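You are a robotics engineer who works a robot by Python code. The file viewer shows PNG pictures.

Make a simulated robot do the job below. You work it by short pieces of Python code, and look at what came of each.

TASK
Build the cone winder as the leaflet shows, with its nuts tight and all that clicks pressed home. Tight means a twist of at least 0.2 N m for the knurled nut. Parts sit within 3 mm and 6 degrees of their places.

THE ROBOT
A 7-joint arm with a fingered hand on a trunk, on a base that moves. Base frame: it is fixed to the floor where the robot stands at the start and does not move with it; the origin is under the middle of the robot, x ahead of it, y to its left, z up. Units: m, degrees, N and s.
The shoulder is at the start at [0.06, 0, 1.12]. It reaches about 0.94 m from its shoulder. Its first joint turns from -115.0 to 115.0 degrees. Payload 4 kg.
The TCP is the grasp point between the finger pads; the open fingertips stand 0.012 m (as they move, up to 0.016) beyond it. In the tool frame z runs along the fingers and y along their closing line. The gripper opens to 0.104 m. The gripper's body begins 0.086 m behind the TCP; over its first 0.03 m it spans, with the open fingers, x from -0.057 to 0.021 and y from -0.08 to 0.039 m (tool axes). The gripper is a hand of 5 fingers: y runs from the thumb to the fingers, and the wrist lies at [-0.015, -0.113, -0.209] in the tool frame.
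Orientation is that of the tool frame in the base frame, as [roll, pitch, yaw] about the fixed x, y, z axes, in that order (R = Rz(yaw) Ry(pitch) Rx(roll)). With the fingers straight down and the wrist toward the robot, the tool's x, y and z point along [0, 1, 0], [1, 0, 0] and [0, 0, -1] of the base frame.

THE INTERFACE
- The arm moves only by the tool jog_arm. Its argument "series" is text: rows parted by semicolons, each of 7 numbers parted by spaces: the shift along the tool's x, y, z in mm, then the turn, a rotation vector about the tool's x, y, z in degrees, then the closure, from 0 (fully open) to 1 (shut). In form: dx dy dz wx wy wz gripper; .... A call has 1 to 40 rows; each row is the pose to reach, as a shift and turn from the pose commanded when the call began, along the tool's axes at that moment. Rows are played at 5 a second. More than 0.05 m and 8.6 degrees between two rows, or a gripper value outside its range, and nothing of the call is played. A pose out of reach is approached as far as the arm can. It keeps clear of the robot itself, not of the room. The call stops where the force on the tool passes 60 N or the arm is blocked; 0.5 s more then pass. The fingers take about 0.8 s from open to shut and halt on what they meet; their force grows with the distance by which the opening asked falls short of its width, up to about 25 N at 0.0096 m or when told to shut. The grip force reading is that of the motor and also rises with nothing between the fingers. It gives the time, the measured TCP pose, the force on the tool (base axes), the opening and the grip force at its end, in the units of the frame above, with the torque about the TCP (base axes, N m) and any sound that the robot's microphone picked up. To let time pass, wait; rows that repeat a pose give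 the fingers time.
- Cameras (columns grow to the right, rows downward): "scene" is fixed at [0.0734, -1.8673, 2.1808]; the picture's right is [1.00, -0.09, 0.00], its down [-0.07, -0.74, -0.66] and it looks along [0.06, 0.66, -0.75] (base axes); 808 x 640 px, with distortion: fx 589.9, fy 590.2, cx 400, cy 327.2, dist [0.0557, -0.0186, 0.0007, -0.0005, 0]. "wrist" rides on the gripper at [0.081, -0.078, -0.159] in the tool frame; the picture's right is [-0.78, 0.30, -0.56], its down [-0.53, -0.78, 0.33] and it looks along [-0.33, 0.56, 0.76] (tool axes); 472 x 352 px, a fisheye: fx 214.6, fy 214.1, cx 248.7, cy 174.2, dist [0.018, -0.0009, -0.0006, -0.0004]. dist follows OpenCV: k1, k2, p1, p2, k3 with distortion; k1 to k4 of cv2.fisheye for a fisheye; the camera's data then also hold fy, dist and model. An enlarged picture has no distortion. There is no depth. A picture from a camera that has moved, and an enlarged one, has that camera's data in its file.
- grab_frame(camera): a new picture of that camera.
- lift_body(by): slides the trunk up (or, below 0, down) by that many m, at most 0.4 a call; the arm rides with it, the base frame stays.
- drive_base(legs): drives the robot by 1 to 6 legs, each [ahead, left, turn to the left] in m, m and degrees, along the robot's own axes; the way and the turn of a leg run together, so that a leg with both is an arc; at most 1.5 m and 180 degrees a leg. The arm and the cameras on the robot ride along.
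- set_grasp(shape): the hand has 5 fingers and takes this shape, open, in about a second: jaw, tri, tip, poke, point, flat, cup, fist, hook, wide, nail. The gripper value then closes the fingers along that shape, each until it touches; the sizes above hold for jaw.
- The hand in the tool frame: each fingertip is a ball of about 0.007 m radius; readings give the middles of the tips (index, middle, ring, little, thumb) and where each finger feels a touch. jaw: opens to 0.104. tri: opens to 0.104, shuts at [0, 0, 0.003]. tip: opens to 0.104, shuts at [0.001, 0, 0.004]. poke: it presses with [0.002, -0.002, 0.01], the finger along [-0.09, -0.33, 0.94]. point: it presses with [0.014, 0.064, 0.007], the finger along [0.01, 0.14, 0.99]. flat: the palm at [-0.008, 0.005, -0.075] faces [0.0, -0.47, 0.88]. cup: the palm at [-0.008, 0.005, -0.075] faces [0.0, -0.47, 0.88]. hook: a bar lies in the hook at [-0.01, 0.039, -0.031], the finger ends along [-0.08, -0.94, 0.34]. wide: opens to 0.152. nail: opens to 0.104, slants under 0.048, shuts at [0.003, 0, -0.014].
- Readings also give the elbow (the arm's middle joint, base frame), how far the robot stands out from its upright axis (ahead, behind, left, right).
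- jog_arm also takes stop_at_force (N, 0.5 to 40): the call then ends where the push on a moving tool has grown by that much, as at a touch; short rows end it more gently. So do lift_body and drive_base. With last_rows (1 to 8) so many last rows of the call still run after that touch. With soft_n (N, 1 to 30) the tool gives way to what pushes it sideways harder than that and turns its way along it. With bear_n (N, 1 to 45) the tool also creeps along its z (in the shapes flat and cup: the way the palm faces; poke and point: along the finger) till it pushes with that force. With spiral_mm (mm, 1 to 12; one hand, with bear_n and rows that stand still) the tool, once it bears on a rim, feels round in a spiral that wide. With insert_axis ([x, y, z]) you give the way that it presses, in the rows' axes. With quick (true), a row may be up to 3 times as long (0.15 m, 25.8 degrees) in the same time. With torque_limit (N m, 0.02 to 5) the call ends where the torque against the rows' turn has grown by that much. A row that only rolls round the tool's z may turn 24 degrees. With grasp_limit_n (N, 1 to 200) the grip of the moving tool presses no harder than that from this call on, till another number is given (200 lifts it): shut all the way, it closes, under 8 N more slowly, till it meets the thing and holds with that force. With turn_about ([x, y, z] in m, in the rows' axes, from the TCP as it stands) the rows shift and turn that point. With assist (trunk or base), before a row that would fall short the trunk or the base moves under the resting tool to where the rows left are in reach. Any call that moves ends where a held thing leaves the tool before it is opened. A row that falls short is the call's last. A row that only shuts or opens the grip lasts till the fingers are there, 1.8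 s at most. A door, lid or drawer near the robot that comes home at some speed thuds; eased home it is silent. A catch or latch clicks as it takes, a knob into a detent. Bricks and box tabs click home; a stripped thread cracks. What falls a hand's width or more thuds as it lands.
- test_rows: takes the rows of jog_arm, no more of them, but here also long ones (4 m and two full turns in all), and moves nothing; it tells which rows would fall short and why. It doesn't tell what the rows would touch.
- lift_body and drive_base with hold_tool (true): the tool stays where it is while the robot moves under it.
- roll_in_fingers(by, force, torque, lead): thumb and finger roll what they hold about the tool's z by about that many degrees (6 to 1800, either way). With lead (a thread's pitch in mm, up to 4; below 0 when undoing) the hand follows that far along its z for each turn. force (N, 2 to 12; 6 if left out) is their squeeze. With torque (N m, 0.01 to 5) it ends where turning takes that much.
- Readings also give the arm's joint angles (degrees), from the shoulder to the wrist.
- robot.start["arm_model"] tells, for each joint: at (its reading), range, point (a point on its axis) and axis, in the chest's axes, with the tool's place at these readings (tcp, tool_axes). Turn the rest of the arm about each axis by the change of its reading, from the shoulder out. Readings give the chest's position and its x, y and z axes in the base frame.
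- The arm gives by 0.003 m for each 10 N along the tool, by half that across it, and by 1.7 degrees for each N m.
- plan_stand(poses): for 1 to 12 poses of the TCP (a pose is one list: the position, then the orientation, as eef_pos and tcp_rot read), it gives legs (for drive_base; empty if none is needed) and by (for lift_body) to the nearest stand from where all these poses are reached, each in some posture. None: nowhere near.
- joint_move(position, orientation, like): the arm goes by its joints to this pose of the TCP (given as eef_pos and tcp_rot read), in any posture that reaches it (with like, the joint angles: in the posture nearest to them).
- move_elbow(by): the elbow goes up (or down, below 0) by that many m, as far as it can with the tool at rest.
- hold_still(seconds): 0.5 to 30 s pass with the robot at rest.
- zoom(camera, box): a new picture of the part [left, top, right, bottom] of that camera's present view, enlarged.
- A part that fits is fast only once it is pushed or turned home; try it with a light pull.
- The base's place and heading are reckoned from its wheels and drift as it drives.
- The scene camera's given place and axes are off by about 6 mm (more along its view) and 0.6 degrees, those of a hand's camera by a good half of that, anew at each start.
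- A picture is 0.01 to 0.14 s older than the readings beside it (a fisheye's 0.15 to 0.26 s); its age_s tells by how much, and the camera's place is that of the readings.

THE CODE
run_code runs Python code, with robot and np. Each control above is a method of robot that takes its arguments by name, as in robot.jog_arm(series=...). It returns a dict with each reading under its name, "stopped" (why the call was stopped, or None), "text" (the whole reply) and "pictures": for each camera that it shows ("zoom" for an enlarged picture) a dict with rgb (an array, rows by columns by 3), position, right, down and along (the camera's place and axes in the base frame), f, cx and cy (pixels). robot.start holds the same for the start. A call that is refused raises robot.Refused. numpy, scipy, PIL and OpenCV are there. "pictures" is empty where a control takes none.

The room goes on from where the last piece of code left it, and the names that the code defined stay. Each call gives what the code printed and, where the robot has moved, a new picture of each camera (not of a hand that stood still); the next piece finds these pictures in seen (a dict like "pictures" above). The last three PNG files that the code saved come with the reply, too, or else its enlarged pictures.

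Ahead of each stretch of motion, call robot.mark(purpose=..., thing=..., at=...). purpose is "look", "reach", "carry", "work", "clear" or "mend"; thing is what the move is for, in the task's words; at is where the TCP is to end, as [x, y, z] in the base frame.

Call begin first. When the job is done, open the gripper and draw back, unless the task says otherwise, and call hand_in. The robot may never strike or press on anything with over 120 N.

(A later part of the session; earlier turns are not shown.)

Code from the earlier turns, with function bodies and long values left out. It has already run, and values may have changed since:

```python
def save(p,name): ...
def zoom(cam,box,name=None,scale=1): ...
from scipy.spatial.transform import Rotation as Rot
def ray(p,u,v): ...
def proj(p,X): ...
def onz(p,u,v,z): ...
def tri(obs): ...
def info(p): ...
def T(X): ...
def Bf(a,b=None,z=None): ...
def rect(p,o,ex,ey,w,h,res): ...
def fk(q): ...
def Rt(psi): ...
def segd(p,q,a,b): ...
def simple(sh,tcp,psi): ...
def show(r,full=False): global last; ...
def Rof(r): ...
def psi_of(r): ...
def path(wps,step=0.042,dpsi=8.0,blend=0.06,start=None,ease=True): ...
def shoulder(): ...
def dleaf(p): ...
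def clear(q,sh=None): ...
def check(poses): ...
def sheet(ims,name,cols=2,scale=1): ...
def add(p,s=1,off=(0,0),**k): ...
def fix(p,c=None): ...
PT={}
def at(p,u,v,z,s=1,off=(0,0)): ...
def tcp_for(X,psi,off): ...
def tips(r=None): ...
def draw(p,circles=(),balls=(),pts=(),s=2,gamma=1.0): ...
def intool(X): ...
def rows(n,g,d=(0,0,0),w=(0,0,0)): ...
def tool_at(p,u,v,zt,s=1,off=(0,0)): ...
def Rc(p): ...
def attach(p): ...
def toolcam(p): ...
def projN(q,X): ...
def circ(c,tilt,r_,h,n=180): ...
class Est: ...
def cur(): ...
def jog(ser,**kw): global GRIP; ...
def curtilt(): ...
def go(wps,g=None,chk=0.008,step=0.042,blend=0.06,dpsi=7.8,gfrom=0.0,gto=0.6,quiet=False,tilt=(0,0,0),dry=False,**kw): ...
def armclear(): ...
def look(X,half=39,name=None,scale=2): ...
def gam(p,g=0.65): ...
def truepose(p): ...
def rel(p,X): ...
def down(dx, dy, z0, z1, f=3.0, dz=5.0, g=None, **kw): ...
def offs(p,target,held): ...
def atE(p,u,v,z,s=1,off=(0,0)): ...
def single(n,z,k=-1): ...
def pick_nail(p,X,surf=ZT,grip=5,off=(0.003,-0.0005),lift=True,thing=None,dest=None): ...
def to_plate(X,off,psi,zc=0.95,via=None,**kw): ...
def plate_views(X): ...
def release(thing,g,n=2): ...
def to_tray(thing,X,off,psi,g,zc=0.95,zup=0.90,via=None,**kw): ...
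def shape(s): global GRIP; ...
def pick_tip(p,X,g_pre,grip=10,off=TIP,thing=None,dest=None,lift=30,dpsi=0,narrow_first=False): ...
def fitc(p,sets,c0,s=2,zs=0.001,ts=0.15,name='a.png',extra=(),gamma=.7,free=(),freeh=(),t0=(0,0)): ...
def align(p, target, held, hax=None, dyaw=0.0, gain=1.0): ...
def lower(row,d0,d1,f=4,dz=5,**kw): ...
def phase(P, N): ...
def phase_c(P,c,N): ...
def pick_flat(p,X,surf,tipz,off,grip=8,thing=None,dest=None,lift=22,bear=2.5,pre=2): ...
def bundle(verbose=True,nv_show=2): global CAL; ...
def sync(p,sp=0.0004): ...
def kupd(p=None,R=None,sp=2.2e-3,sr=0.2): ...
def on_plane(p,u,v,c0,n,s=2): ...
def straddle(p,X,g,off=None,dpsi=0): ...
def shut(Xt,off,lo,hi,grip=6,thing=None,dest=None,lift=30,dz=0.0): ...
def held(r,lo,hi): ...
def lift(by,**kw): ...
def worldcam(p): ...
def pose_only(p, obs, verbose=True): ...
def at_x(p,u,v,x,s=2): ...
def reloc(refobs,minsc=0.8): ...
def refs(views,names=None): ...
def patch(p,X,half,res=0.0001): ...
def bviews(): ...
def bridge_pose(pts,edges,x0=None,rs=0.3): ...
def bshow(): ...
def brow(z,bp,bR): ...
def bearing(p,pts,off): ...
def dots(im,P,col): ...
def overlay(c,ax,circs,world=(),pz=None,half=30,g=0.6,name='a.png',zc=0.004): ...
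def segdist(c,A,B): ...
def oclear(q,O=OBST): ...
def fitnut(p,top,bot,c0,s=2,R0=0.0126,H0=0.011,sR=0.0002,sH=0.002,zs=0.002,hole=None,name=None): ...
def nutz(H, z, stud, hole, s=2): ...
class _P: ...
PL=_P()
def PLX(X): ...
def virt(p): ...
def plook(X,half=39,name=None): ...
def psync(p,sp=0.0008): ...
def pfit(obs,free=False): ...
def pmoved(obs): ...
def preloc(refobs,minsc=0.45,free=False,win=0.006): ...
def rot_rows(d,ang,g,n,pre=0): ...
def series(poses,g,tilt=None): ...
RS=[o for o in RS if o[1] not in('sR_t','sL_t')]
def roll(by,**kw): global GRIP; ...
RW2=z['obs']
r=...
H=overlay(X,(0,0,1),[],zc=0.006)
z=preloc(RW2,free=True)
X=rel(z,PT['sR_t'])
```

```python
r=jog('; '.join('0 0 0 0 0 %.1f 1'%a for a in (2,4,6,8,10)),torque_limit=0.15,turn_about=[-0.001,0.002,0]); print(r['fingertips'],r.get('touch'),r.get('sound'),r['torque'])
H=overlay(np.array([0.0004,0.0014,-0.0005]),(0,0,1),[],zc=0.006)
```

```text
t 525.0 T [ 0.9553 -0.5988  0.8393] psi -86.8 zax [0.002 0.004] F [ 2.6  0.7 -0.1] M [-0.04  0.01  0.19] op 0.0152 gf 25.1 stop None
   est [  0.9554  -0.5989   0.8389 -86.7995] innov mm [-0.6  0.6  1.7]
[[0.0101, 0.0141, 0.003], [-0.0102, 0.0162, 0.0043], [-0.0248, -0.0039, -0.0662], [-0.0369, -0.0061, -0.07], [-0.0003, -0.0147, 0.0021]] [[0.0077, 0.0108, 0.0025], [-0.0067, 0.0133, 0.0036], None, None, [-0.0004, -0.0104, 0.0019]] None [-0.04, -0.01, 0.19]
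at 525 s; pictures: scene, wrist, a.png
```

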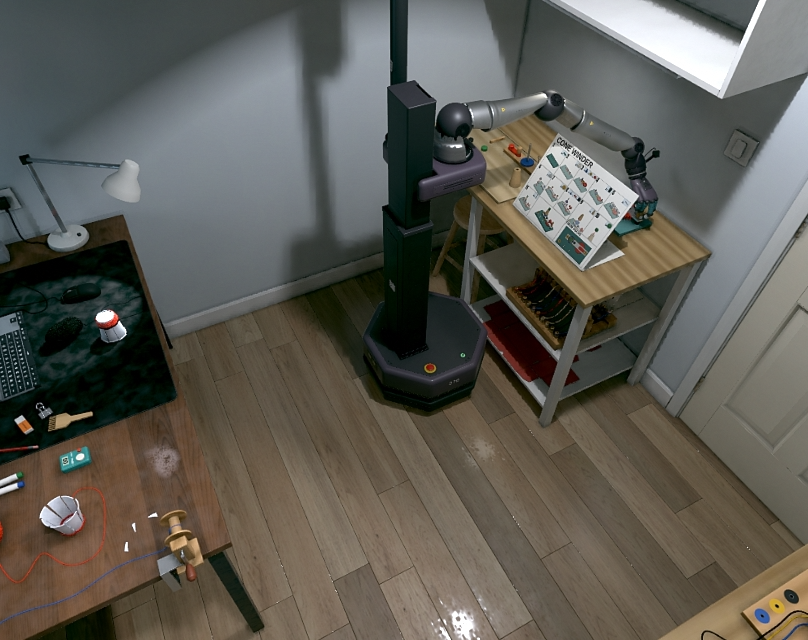

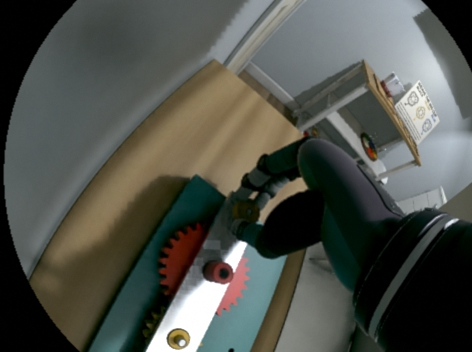

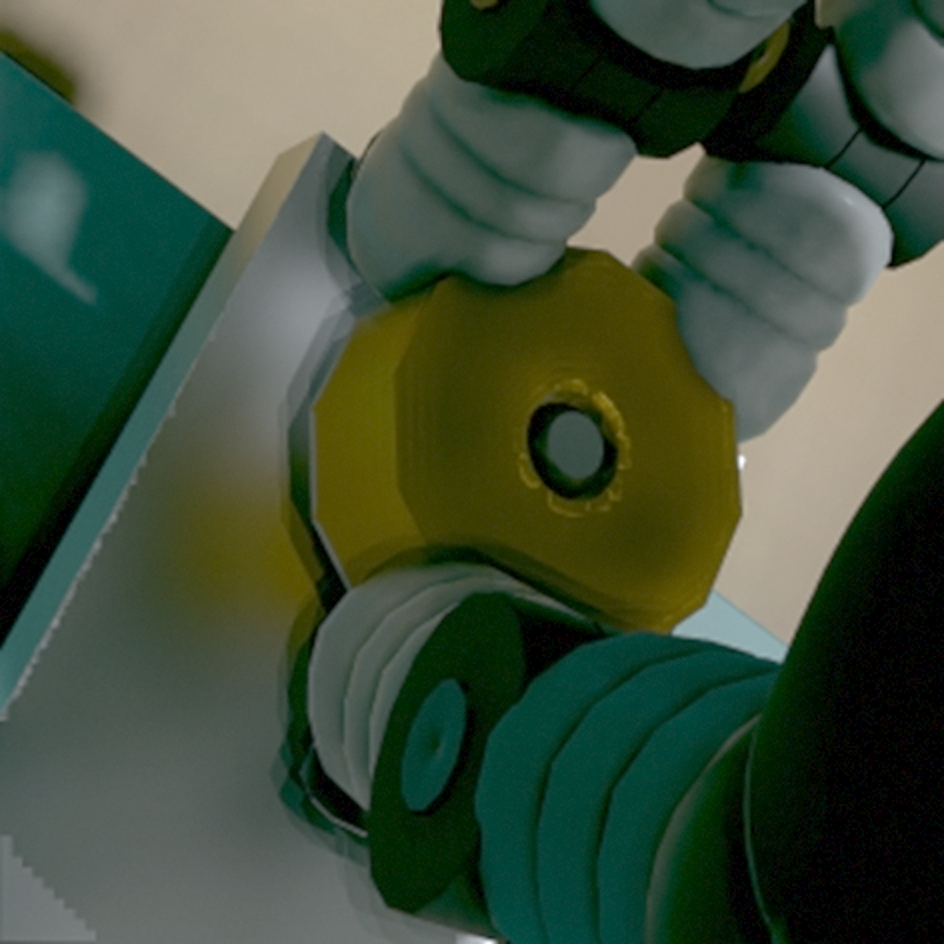

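```python
r=robot.hold_still(seconds=0.5); show(r)
z=preloc(RW2,free=True); X=rel(z,PT['sR_t']); print('stud top in tool',X*1000)
def back(X,ang,g=0.6,ctr=(0.0,0.001)):
    # open, then turn back by ang about the nut's axis, ending with the nut at ctr
    Rz=Rot.from_rotvec([0,0,-ang],degrees=True); d=(np.r_[X[:2],0]-Rz.apply(np.r_[ctr,0]))*1000; n=int(np.ceil(ang/8))
    return jog('0 0 0 0 0 0 %.2f; '%g+'; '.join('%.2f %.2f 0 0 0 %.1f %.2f'%(d[0]*f,d[1]*f,-ang*f,g) for f in np.r_[np.linspace(0,0.95,n+1)[1:],1]))
r=back(X,42)
z=preloc(RS,free=True); X=rel(z,PT['sR_t']); print('stud top in tool',X*1000,r['fingertips'],r.get('touch'),armclear())
H=overlay(X,(0,0,1),[(0.0129,0),(0.0129,0.010),(0.0033,0)],zc=0.006)
```

```text
t 525.5 T [ 0.9552 -0.5988  0.8393] psi -86.9 zax [0.002 0.004] F [ 2.7  0.  -0.8] M [-0.01  0.02  0.19] op 0.0152 gf 25.1 stop None
   pose E mm [ 1.6 -1.3 -0.3] deg [-0.07 -0.   -0.43] {'cBR': 0.12, 'yel_t': 0.09, 'redhub': 0.34, 'h2': 0.4}
   plate moved mm [ 3.4 -0.4  0. ] deg -1.88
   pose E mm [-0.  -0.  -0.3] deg [-0.07 -0.   -0.  ] {'cBR': 0.12, 'yel_t': 0.09, 'redhub': 0.34, 'h2': 0.4}
stud top in tool [-1.508   1.7572 -0.4995]
t 528.5 T [ 0.9507 -0.6001  0.8399] psi -44.9 zax [-0.002  0.002] F [ 0.2 -0.8 -0.6] M [-0.02 -0.01  0.  ] op 0.0429 gf 0.0 stop None
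   est [  0.953   -0.5997   0.838  -44.9824] innov mm [-2.7 -0.5  2.1]
   pose E mm [ 0.4  0.3 -0.6] deg [-0.02  0.04 -0.3 ] {'cBR': 0.08, 'yel_t': 0.17, 'h2': 0.04, 'h1': 0.15, 'cFR': 0.09}
   plate moved mm [ 2.4 -0.8  0. ] deg -1.58
   pose E mm [-0.  -0.  -0.6] deg [-0.02  0.04 -0.  ] {'cBR': 0.08, 'yel_t': 0.17, 'h2': 0.04, 'h1': 0.15, 'cFR': 0.09}
stud top in tool [ 1.0276  1.5482 -0.4101] [[0.0094, 0.0279, 0.0034], [-0.0089, 0.0289, 0.0042], [-0.0253, -0.0072, -0.0544], [-0.0375, -0.0078, -0.0619], [0.0004, -0.0293, 0.0038]] None 0.025790283046736175
at 529 s; pictures: scene, wrist, a.png
```

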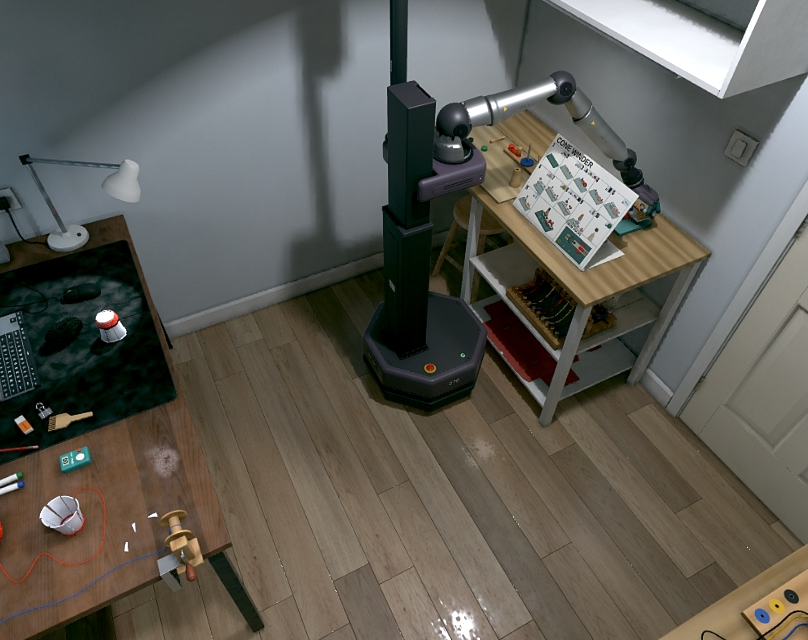

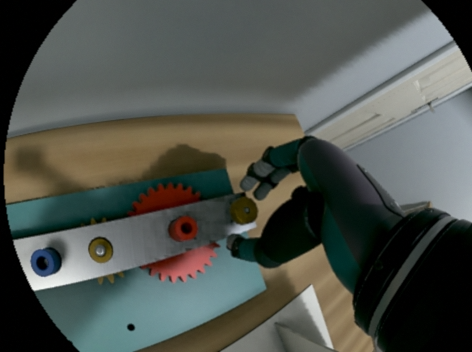

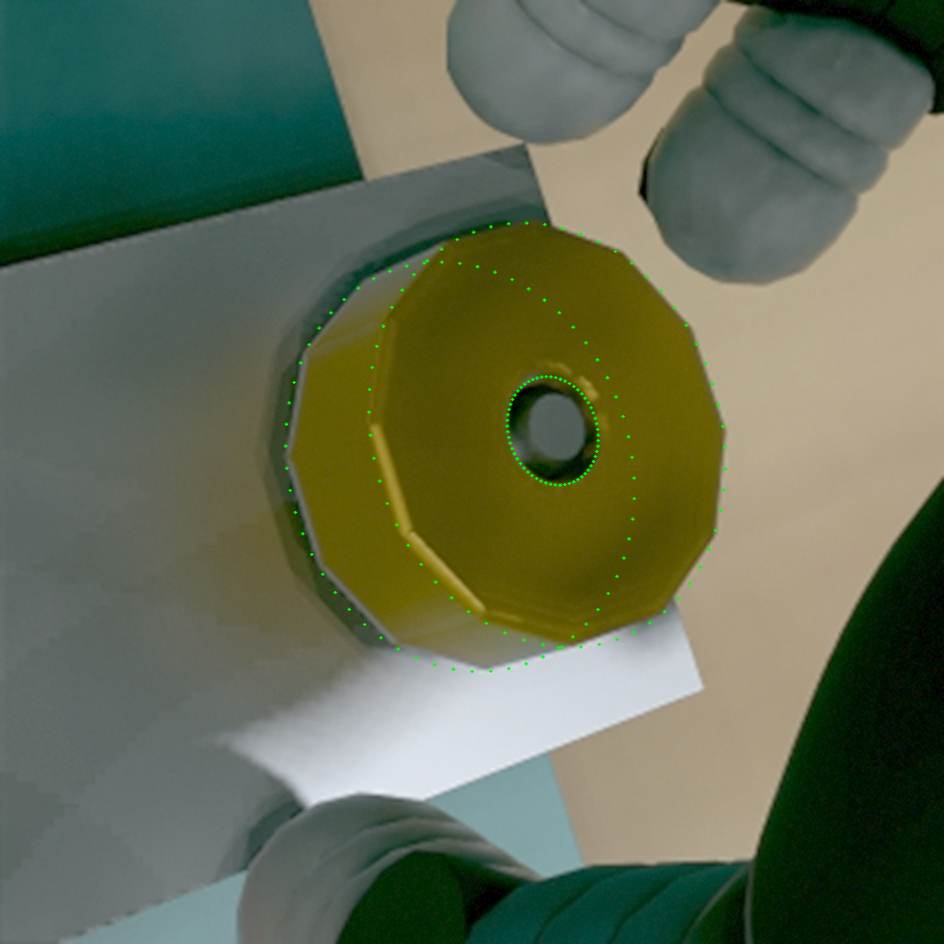

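```python
n_,a_=fitnut(H,{0:(538,222),1:(623,253),2:(692,327),3:(725,433),4:(715,534),5:(664,612),6:(576,645),7:(486,613),8:(409,535),9:(373,426),10:(389,318),11:(445,244)},{9:(289,457),8:(321,565),7:(396,645),6:(487,670),10:(306,349)},X,hole=(553,430),R0=0.01286,sR=0.00005,H0=0.010,sH=0.0002,zs=0.001)
r=jog(rows(3,1.0)); print(r['fingertips'],r.get('touch'),r.get('mean force'))
Hg=overlay(X,(0,0,1),[],zc=0.006,name='b.png')
if r['gripper_force']>20 and sum(t is not None for t in r['touch'])>=3:
    r=jog('; '.join('0 0 0 0 0 %.1f 1'%a for a in np.arange(2,41,2.0)),torque_limit=0.3,turn_about=[0.0003,0.0015,0]); print(r['fingertips'],r.get('touch'),r.get('sound'),r['torque'])
H=overlay(X,(0,0,1),[],zc=0.006)
```

```text
nut top mm [ 1.02  1.62 -0.7 ] axis [ 0.003 -0.004  1.   ] R,H [12.87  9.96] phase 2.0 rms 0.92
t 530.8 T [ 0.9507 -0.5996  0.8397] psi -45.1 zax [-0.002  0.002] F [ 0.2  0.  -0.7] M [-0.02 -0.05  0.02] op 0.0195 gf 20.1 stop None
   est [  0.9517  -0.6002   0.8381 -44.9283] innov mm [-1.2  0.7  1.9]
[[0.0089, 0.0176, 0.0044], [-0.0084, 0.0166, 0.0031], [-0.0247, -0.0075, -0.0606], [-0.0359, -0.0066, -0.0677], [0.0003, -0.0142, 0.0013]] [[0.0073, 0.0143, 0.0042], [-0.0057, 0.0118, 0.0037], None, None, [0.0005, -0.0082, 0.0018]] [0.13, -0.1, -0.05]
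t 537.1 T [ 0.9501 -0.5992  0.8388] psi -84.8 zax [0.001 0.007] F [-5.8  2.6 -1.3] M [0.   0.01 0.22] op 0.0158 gf 25.3 stop None
   est [  0.9505  -0.5994   0.8386 -84.7994] innov mm [-1.7  0.9  0.7]
[[0.0113, 0.0175, 0.0039], [-0.0092, 0.0122, 0.0019], [-0.0247, -0.0052, -0.065], [-0.0373, -0.0059, -0.071], [-0.0014, -0.0129, 0.0018]] [[0.0091, 0.0146, 0.0042], [-0.0051, 0.0086, 0.003], None, None, [0.0024, -0.0091, 0.002]] None [0.0, 0.01, 0.22]
at 537 s; pictures: scene, wrist, b.png, a.png
```

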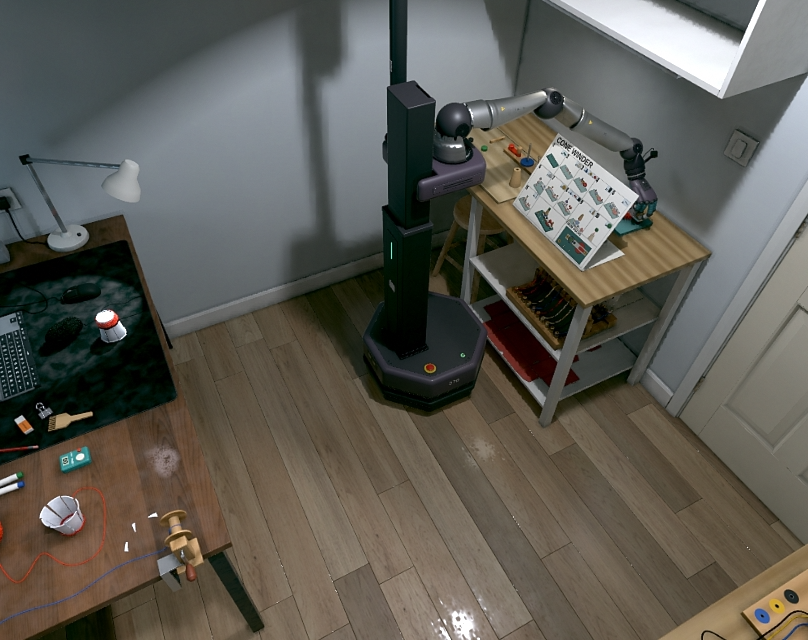

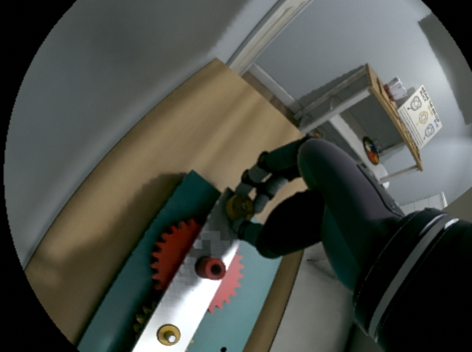

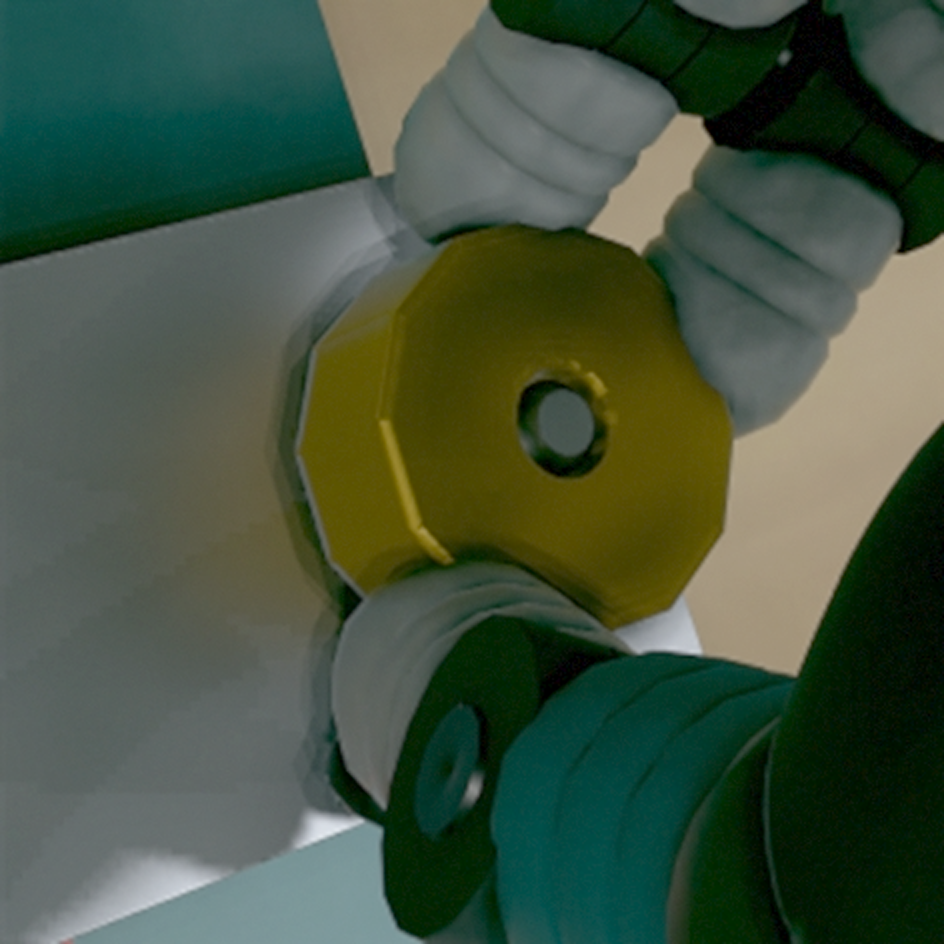

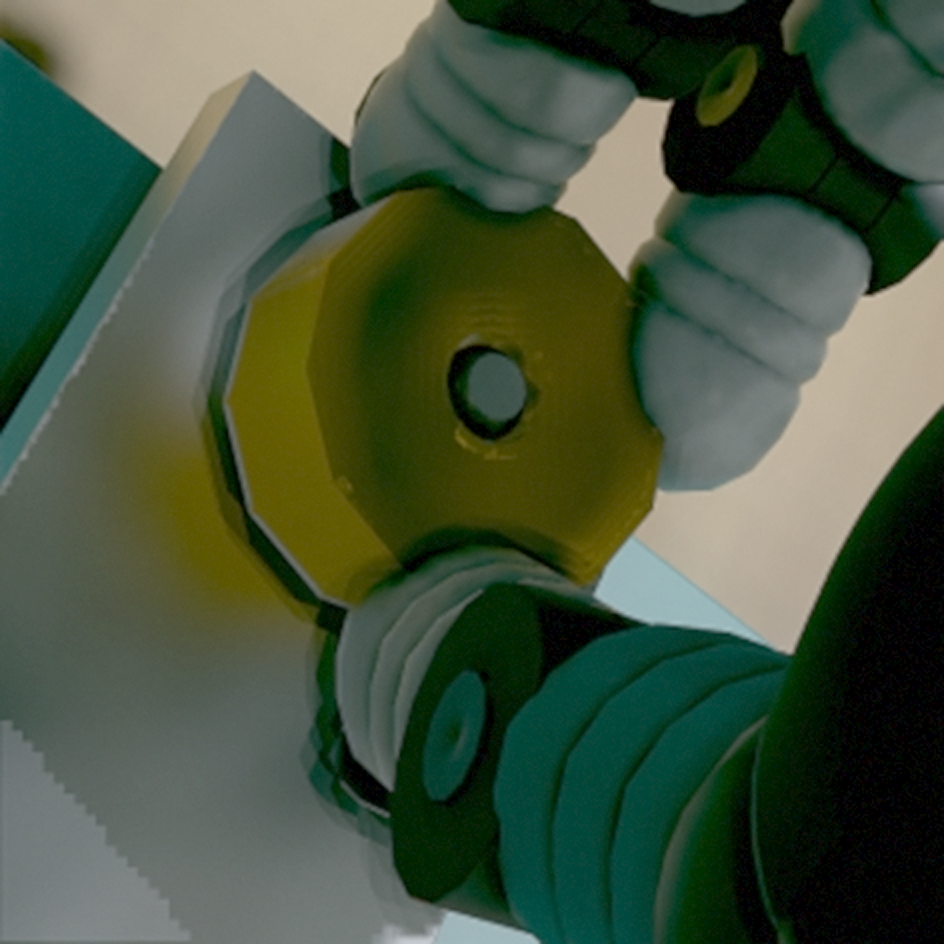

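```python
z=preloc(RW2,free=True,win=0.008); X=rel(z,PT['sR_t']); print('stud top in tool',X*1000)
n_,a_=fitnut(H,{1:(573,215),3:(662,440),4:(652,508),8:(340,485),9:(308,375),10:(328,268),11:(398,193)},{9:(226,403),8:(247,510),7:(323,600),10:(252,295)},X,hole=(487,391),R0=0.01286,sR=0.00005,H0=0.010,sH=0.0002,zs=0.001)
robot.mark(purpose='mend',thing='knurled nut',at=Bf(PLX(PT['sR_t'])).tolist())
r=jog(rows(1,0.6))
c=cur(); q=tcp_for(PLX(PT['sR_t'])+[0,0,0.017],-48,(0,-0.0005,0))
r=go([(c[0]*.5+q[0]*.5,c[1]*.5+q[1]*.5,c[2]+0.013,c[3]+10),q],g=0.6,chk=0.0,blend=0.008)
r=shape('tip')
z=preloc(RS,free=True,win=0.008); X=rel(z,PT['sR_t']); print('stud top in tool',X*1000)
r=straddle(z,PT['sR_t']-[0,0,0.0040],0.64,off=(0,-0.0004,0.0035))
z=preloc(RS,free=True); X=rel(z,PT['sR_t']); print('stud top in tool',X*1000)
H=overlay(X,(0,0,1),[(0.0129,0),(0.0129,0.010),(0.0033,0)],zc=0.006)
```

```text
pose E mm [-2.7  0.8  0.1] deg [-0.01  0.05 -0.22] {'cBR': 0.11, 'yel_t': 0.02, 'redhub': 0.2, 'h2': 0.32}
   plate moved mm [ 4.5 -1.6  0. ] deg -1.37
   pose E mm [-0.   0.   0.1] deg [-0.01  0.05 -0.  ] {'cBR': 0.11, 'yel_t': 0.02, 'redhub': 0.2, 'h2': 0.32}
stud top in tool [ 5.1042  2.3365 -0.7806]
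nut top mm [ 5.21  1.86 -1.34] axis [0.035 0.019 0.999] R,H [12.89  9.59] phase 4.8 rms 3.86
t 539.6 T [ 0.9497 -0.6     0.8388] psi -84.5 zax [-0.002  0.005] F [-0.  -0.3  0.2] M [-0.01 -0.02  0.03] op 0.0428 gf 0.1 stop None
   est [  0.9509  -0.5996   0.8377 -84.7039] innov mm [-1.4 -0.4  1.3]
rows 7 min leaf/back/left/cup/reach [0.04  0.031 0.746 0.12  0.039] [6 0 0 5 0]
t 541.6 T [ 0.958  -0.6027  0.8574] psi -48.4 zax [-0.001 -0.001] F [ 0.2  0.3 -0.4] M [ 0.03 -0.    0.01] op 0.0428 gf 0.1 stop None
   est [  0.9568  -0.6019   0.8555 -48.071 ] innov mm [ 1.3 -0.9  2.1]
   q [7.9, 79.5, -27.2, 55.1, 9.3, 17.3, 34.1] elbow [ 0.6457 -0.3635  1.2806] ideal [ 0.6256 -0.4361  1.2974] armclear 0.041
t 542.5 T [ 0.9581 -0.6028  0.8577] psi -48.6 zax [ 0. -0.] F [-0.5  0.2  1.1] M [-0.02 -0.    0.04] op 0.1039 gf 0.1 stop None
[[0.0001, 0.0578, 0.0019], [-0.0093, -0.0049, -0.0426], [-0.0249, -0.0067, -0.0556], [-0.0377, -0.0077, -0.0619], [0.0002, -0.0595, 0.0022]]
   pose E mm [-0.5 -0.9 -1.4] deg [-0.    0.04 -0.06] {'cBR': 0.07, 'yel_t': 0.21, 'h2': 0.1, 'h1': 0.12, 'cFR': 0.16}
   plate moved mm [ 4.9 -0.7  0. ] deg -1.31
   pose E mm [-0.  -0.  -1.4] deg [-0.    0.04 -0.  ] {'cBR': 0.07, 'yel_t': 0.21, 'h2': 0.1, 'h1': 0.12, 'cFR': 0.16}
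stud top in tool [-0.5758 -2.6718 17.7693]
shift tool mm [-0.59 -2.23] gap 18.3
t 544.1 T [ 0.9575 -0.6011  0.838 ] psi -48.6 zax [ 0. -0.] F [0.  1.2 0.1] M [-0.02 -0.02 -0.02] op 0.0357 gf 0.0 stop None
   est [  0.9572  -0.6009   0.8378 -48.5365] innov mm [ 0.4 -0.2  0.3]
    (array([-0.0002,  0.0261,  0.0053]), array([ 0.0004, -0.0271,  0.0028]), array([ 0.0001, -0.0005,  0.004 ])) None
   pose E mm [ 0.3 -0.1 -0.1] deg [-0.01  0.06 -0.05] {'cBR': 0.11, 'yel_t': 0.23, 'h2': 0.13, 'h1': 0.09, 'cFR': 0.2}
   plate moved mm [ 4.5 -0.6  0. ] deg -1.26
   pose E mm [ 0.  -0.  -0.1] deg [-0.01  0.06 -0.  ] {'cBR': 0.11, 'yel_t': 0.23, 'h2': 0.13, 'h1': 0.09, 'cFR': 0.2}
stud top in tool [-0.7691 -1.1966 -1.4522]
at 544 s; pictures: scene, wrist, a.png
```

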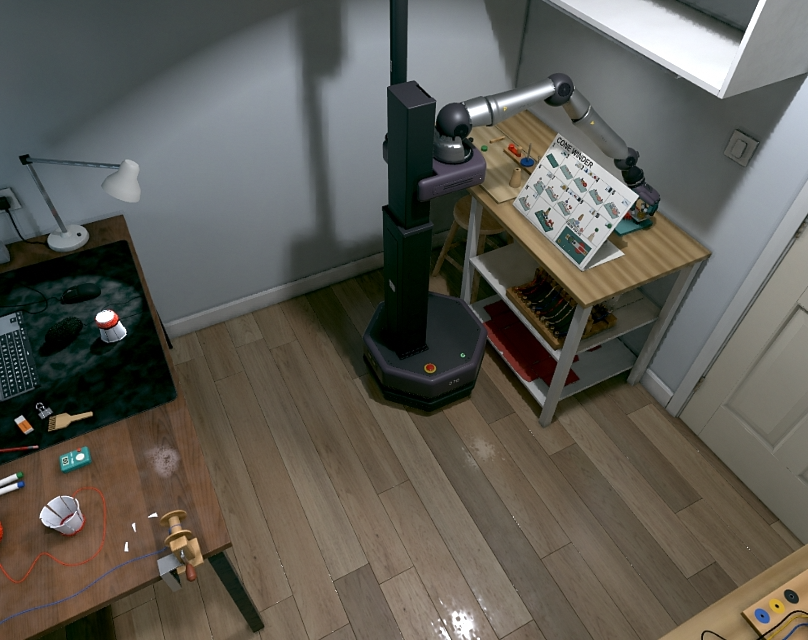

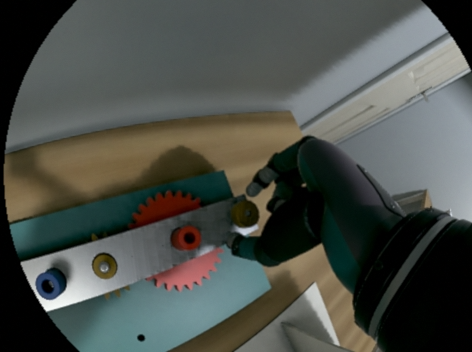

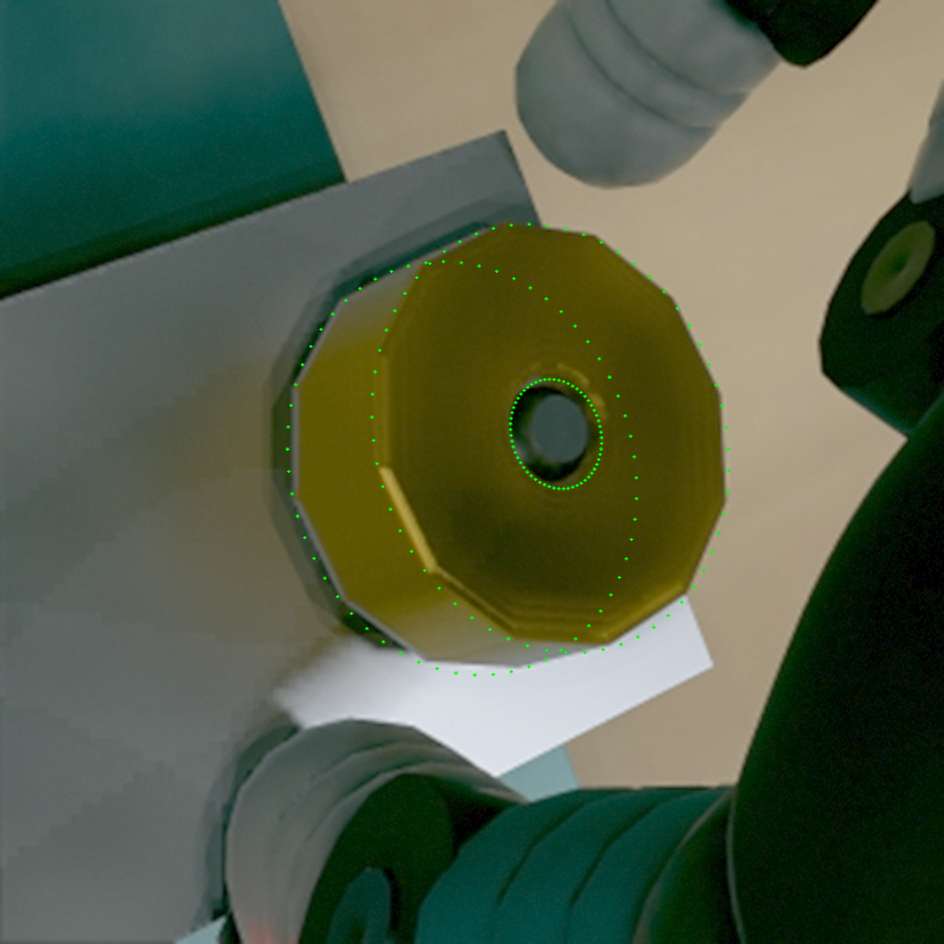

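```python
n_,a_=fitnut(H,{0:(505,224),1:(595,235),2:(672,297),3:(720,394),4:(725,502),5:(686,593),6:(608,644),7:(516,637),8:(434,571),9:(384,468),10:(382,357),11:(425,264)},{10:(295,387),9:(297,499),8:(342,598),7:(425,661),6:(520,667),11:(341,299)},X,hole=(555,432),R0=0.01286,sR=0.00005,H0=0.010,sH=0.0002,zs=0.001)
robot.mark(purpose='work',thing='knurled nut',at=Bf(cur()[:3]).tolist())
r=jog(rows(3,1.0)); print(tips(),r.get('touch'),r.get('mean force'))
t=r['touch']; f=r['fingertips']
if r['gripper_force']>20 and abs(t[0][0]+t[4][0]-f[0][0]-f[4][0])/2<0.0015:
    r=jog('; '.join('0 0 0 0 0 %.1f 1'%a for a in np.arange(2,17,2.0)),torque_limit=0.3,turn_about=[-0.0005,-0.001,0]); print(tips(),r.get('touch'),r.get('sound'),r['torque'])
H=overlay(X,(0,0,1),[],zc=0.006)
```

```text
nut top mm [-0.66 -1.08 -1.69] axis [ 0.013 -0.004  1.   ] R,H [12.87  9.92] phase 21.6 rms 0.70
t 546.0 T [ 0.9565 -0.602   0.84  ] psi -48.5 zax [ 0.002 -0.003] F [ 0.2 -1.2  1.6] M [-0.08 -0.04 -0.07] op 0.0084 gf 25.3 stop None
   est [  0.9578  -0.6009   0.8372 -48.49  ] innov mm [-1.4 -1.2  3.2]
(array([0.0011, 0.0121, 0.0042]), array([ 0.    , -0.015 ,  0.0027]), array([ 0.0006, -0.0014,  0.0034])) [[0.0007, 0.0118, 0.0043], None, None, None, [0.0001, -0.0124, 0.0023]] [-0.1, -0.5, 1.84]
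t 548.4 T [ 0.9579 -0.6004  0.8392] psi -64.5 zax [0.006 0.005] F [ 4.   0.7 -2. ] M [-0.02 -0.06  0.01] op 0.0077 gf 24.5 stop None
   est [  0.9579  -0.6006   0.8387 -64.4993] innov mm [0.1 0.5 2. ]
(array([0.0014, 0.0115, 0.0037]), array([-0.0048, -0.0131,  0.0016]), array([-0.0017, -0.0008,  0.0027])) [[0.0004, 0.0112, 0.0041], None, None, None, [-0.0053, -0.012, 0.0019]] None [0.0, -0.06, 0.01]
at 548 s; pictures: scene, wrist, a.png
```

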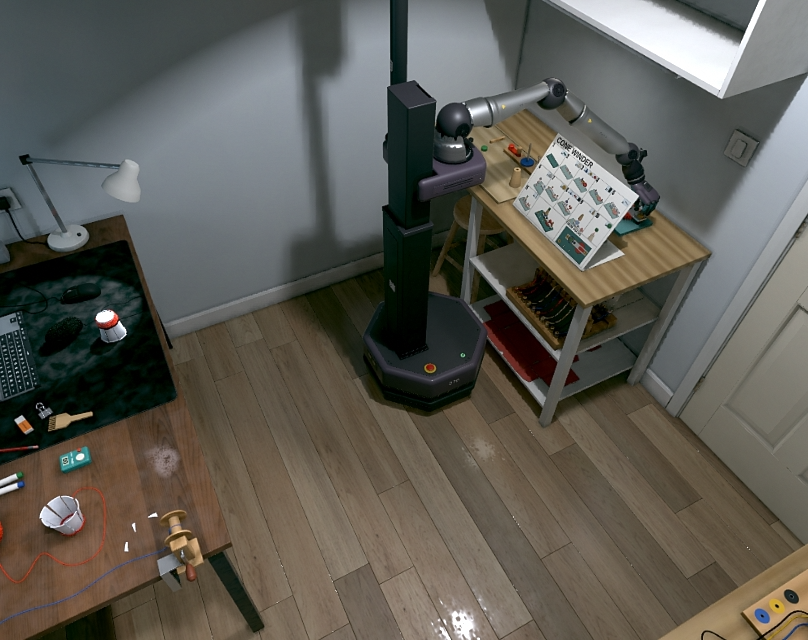

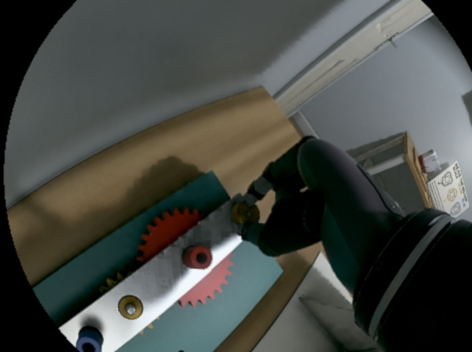

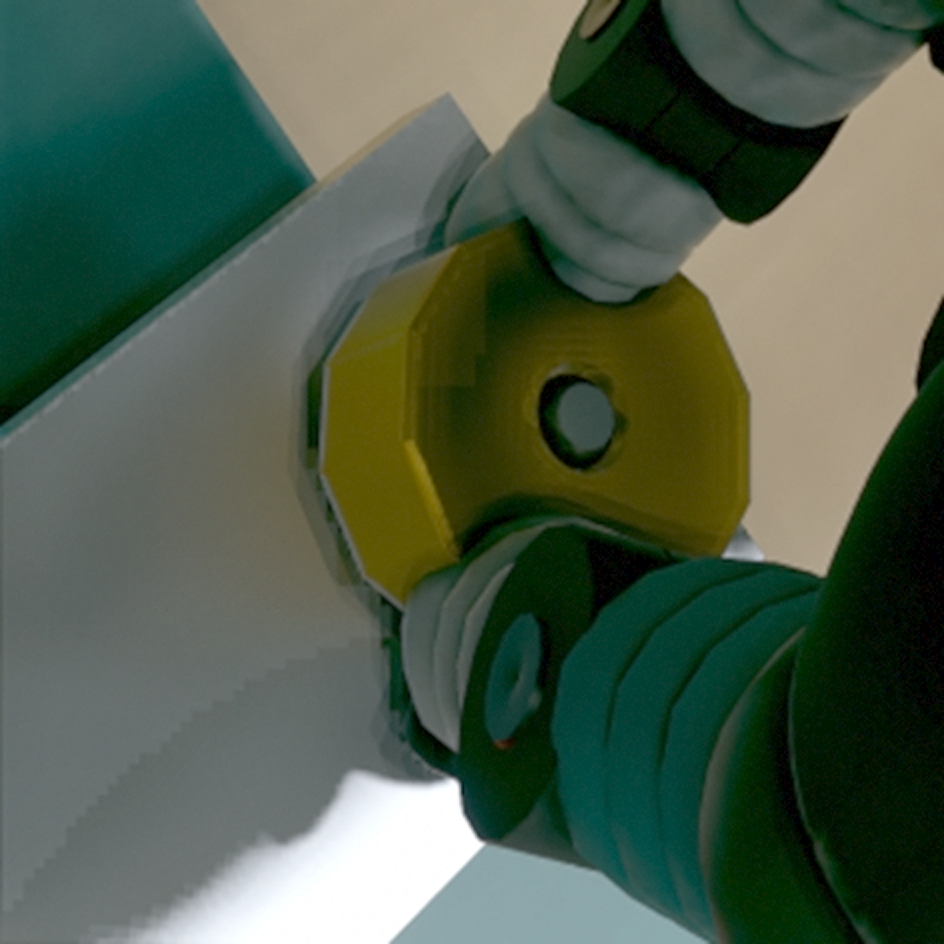

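```python
robot.mark(purpose='mend',thing='knurled nut',at=Bf(PLX(PT['sR_t'])).tolist())
r=jog(rows(1,0.64))
z=preloc(RS,free=True); X=rel(z,PT['sR_t']); print('stud top in tool',X*1000,tips(),r.get('touch'))
H=overlay(X,(0,0,1),[],zc=0.006,half=24)
```

```text
t 550.3 T [ 0.9576 -0.6007  0.8393] psi -64.5 zax [0.002 0.005] F [-0.2 -0.1 -0.4] M [-0.01  0.01 -0.02] op 0.0393 gf 0.0 stop None
   est [  0.9576  -0.6012   0.8386 -64.3799] innov mm [0.  0.8 1. ]
   lost h1 0.0
   pose E mm [-1.3  0.5 -2.2] deg [-0.01  0.    0.13] {'cBR': 0.01, 'yel_t': 0.04, 'h2': 0.12, 'cFR': 0.08}
   plate moved mm [ 6.1 -1.1  0. ] deg -1.39
   pose E mm [-0.   0.  -2.2] deg [-0.01  0.    0.  ] {'cBR': 0.01, 'yel_t': 0.04, 'h2': 0.12, 'cFR': 0.08}
stud top in tool [-1.3681 -1.0061 -1.1837] (array([0.0006, 0.0263, 0.004 ]), array([-0.0012, -0.0261,  0.0029]), array([-0.0003,  0.0001,  0.0034])) None
at 550 s; pictures: scene, wrist, a.png
```

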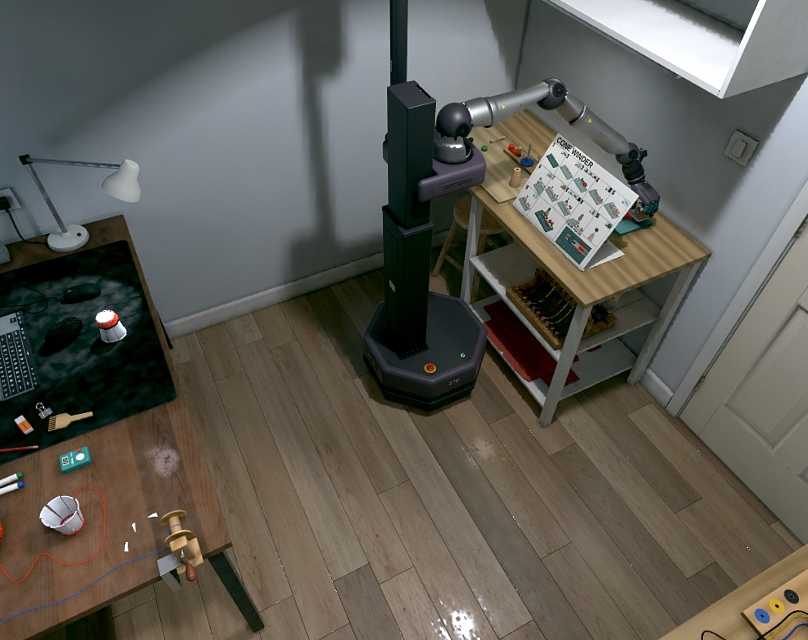

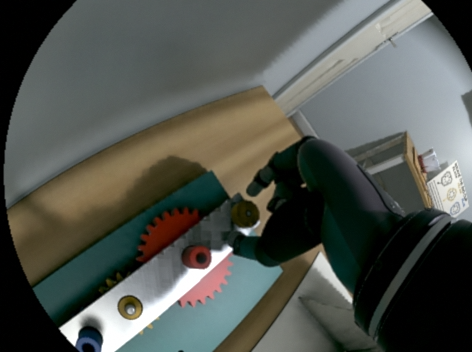

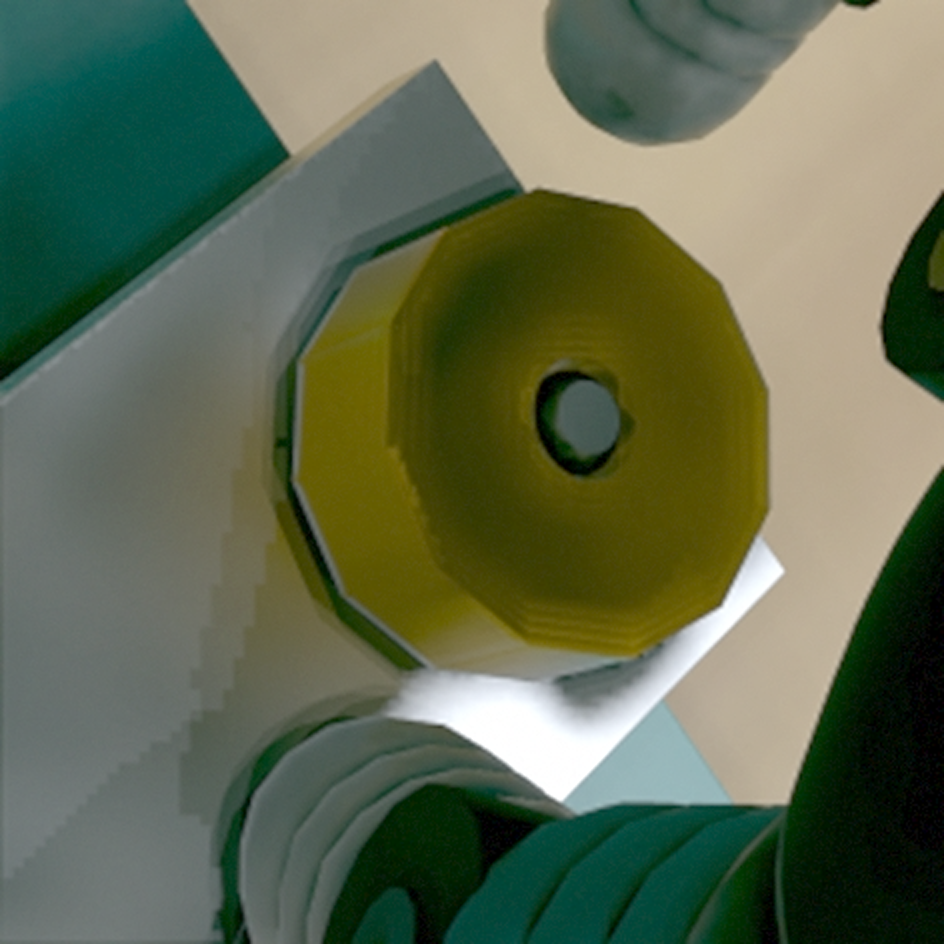

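```python
n_,a_=fitnut(H,{0:(538,188),1:(637,207),2:(719,281),3:(767,390),4:(768,508),5:(722,604),6:(636,657),7:(530,644),8:(438,566),9:(386,442),10:(388,318),11:(444,227)},{10:(298,360),9:(294,485),8:(341,598),7:(431,670),6:(543,680),11:(352,268)},X,hole=(579,423),R0=0.01286,sR=0.00005,H0=0.010,sH=0.0002,zs=0.001)
print((n_-X)*1000, 'psi rel',cur()[3]-np.degrees(np.arctan2(PL.R[1,0],PL.R[0,0])))
print(last['text'])
BASEKEYS=set(last)|{'mean force','touch','fingers rolled','strokes',"joints allow a turn about the tool's z of"}
_show=show
def show(r,full=False):
    _show(r,full); x={k:v for k,v in r.items() if k not in BASEKEYS}
    if x: print('   EXTRA',x)
s=zoom('scene',[615,185,675,245],'b.png',1.2)
```

```text
nut top mm [-0.51 -1.43 -2.3 ] axis [-0.003 -0.009  1.   ] R,H [12.89  9.86] phase 24.8 rms 1.24
[ 0.8615 -0.4212 -1.1211] psi rel -63.100854367436185
clock: 550.3
eef_pos: [1.1111, -0.2079, 0.8393]
tcp_rot: [-179.8, -0.2, 47.0]
contact_force: [-0.1, -0.2, -0.4]
mean force: [0.5, 0.26, 0.29]
torque: [-0.01, 0.01, -0.02]
opening: 0.0393
gripper_force: 0.0
shape: tip
fingertips: [[0.0006, 0.0263, 0.004], [-0.01, -0.0035, -0.0474], [-0.0244, -0.0073, -0.0547], [-0.0359, -0.0088, -0.0622], [-0.0012, -0.0261, 0.0029]]
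joint angles: [2.3, 86.9, -39.5, 48.0, 13.5, 28.6, 55.1]
elbow: [0.7306, -0.0704, 1.237]
joints allow a turn about the tool's z of: [30.0, -100.0]
trunk travel left (down, up): [-0.798, 0.192]
robot x, y, heading: [0.3419, -0.2046, 21.3]
stands out: [0.75, 0.276, 0.276, 0.335]
chest position: [0.3462, -0.2032, 1.2184]
chest axes: [[0.9311, 0.3648, -0.0023], [-0.3648, 0.9311, -0.0001], [0.0021, 0.001, 1.0]]
at 550 s; pictures: b.png
```

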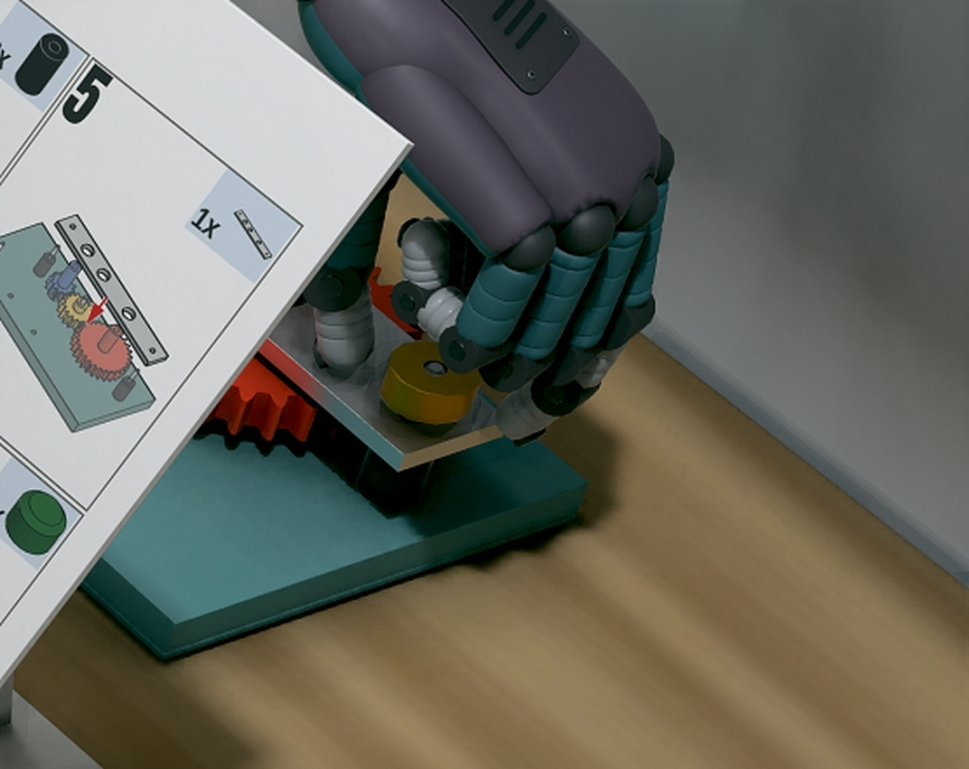

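```python
r=jog('-0.5 -0.3 -0.3 0 0 -4 0.64; -1 -0.6 -0.6 0 0 -8 0.64')
z=preloc(RS,free=True); X=rel(z,PT['sR_t']); print('stud top in tool',X*1000,tips(),r.get('touch'))
Hb=overlay(X,(0,0,1),[],zc=0.006,name='b.png')
if abs(X[0]+0.0002)<0.0009:
    robot.mark(purpose='work',thing='knurled nut',at=Bf(cur()[:3]).tolist())
    r=jog(rows(3,1.0)); print(tips(),r.get('touch'),r.get('mean force'))
    H=overlay(X,(0,0,1),[],zc=0.006)
```

```text
t 551.2 T [ 0.9547 -0.6018  0.838 ] psi -56.5 zax [-0.003  0.004] F [ 0.5 -0.2  0.3] M [-0.01 -0.01  0.01] op 0.0392 gf 0.0 stop None
   est [  0.9579  -0.6012   0.8377 -56.4936] innov mm [-3.7 -0.7  0.3]
   pose E mm [ 1.9  0.1 -1.5] deg [-0.01  0.02 -0.83] {'cBR': 0.03, 'yel_t': 0.05, 'h2': 0.04, 'h1': 0.09, 'cFR': 0.13}
   plate moved mm [ 2.3 -1.4  0. ] deg -0.56
   pose E mm [-0.  -0.  -1.5] deg [-0.    0.02 -0.  ] {'cBR': 0.03, 'yel_t': 0.05, 'h2': 0.04, 'h1': 0.09, 'cFR': 0.13}
stud top in tool [ 1.5369 -0.5109 -1.3485] (array([0.0006, 0.0263, 0.004 ]), array([-0.0012, -0.0261,  0.0029]), array([-0.0003,  0.0001,  0.0034])) None
at 551 s; pictures: scene, wrist, b.png
```

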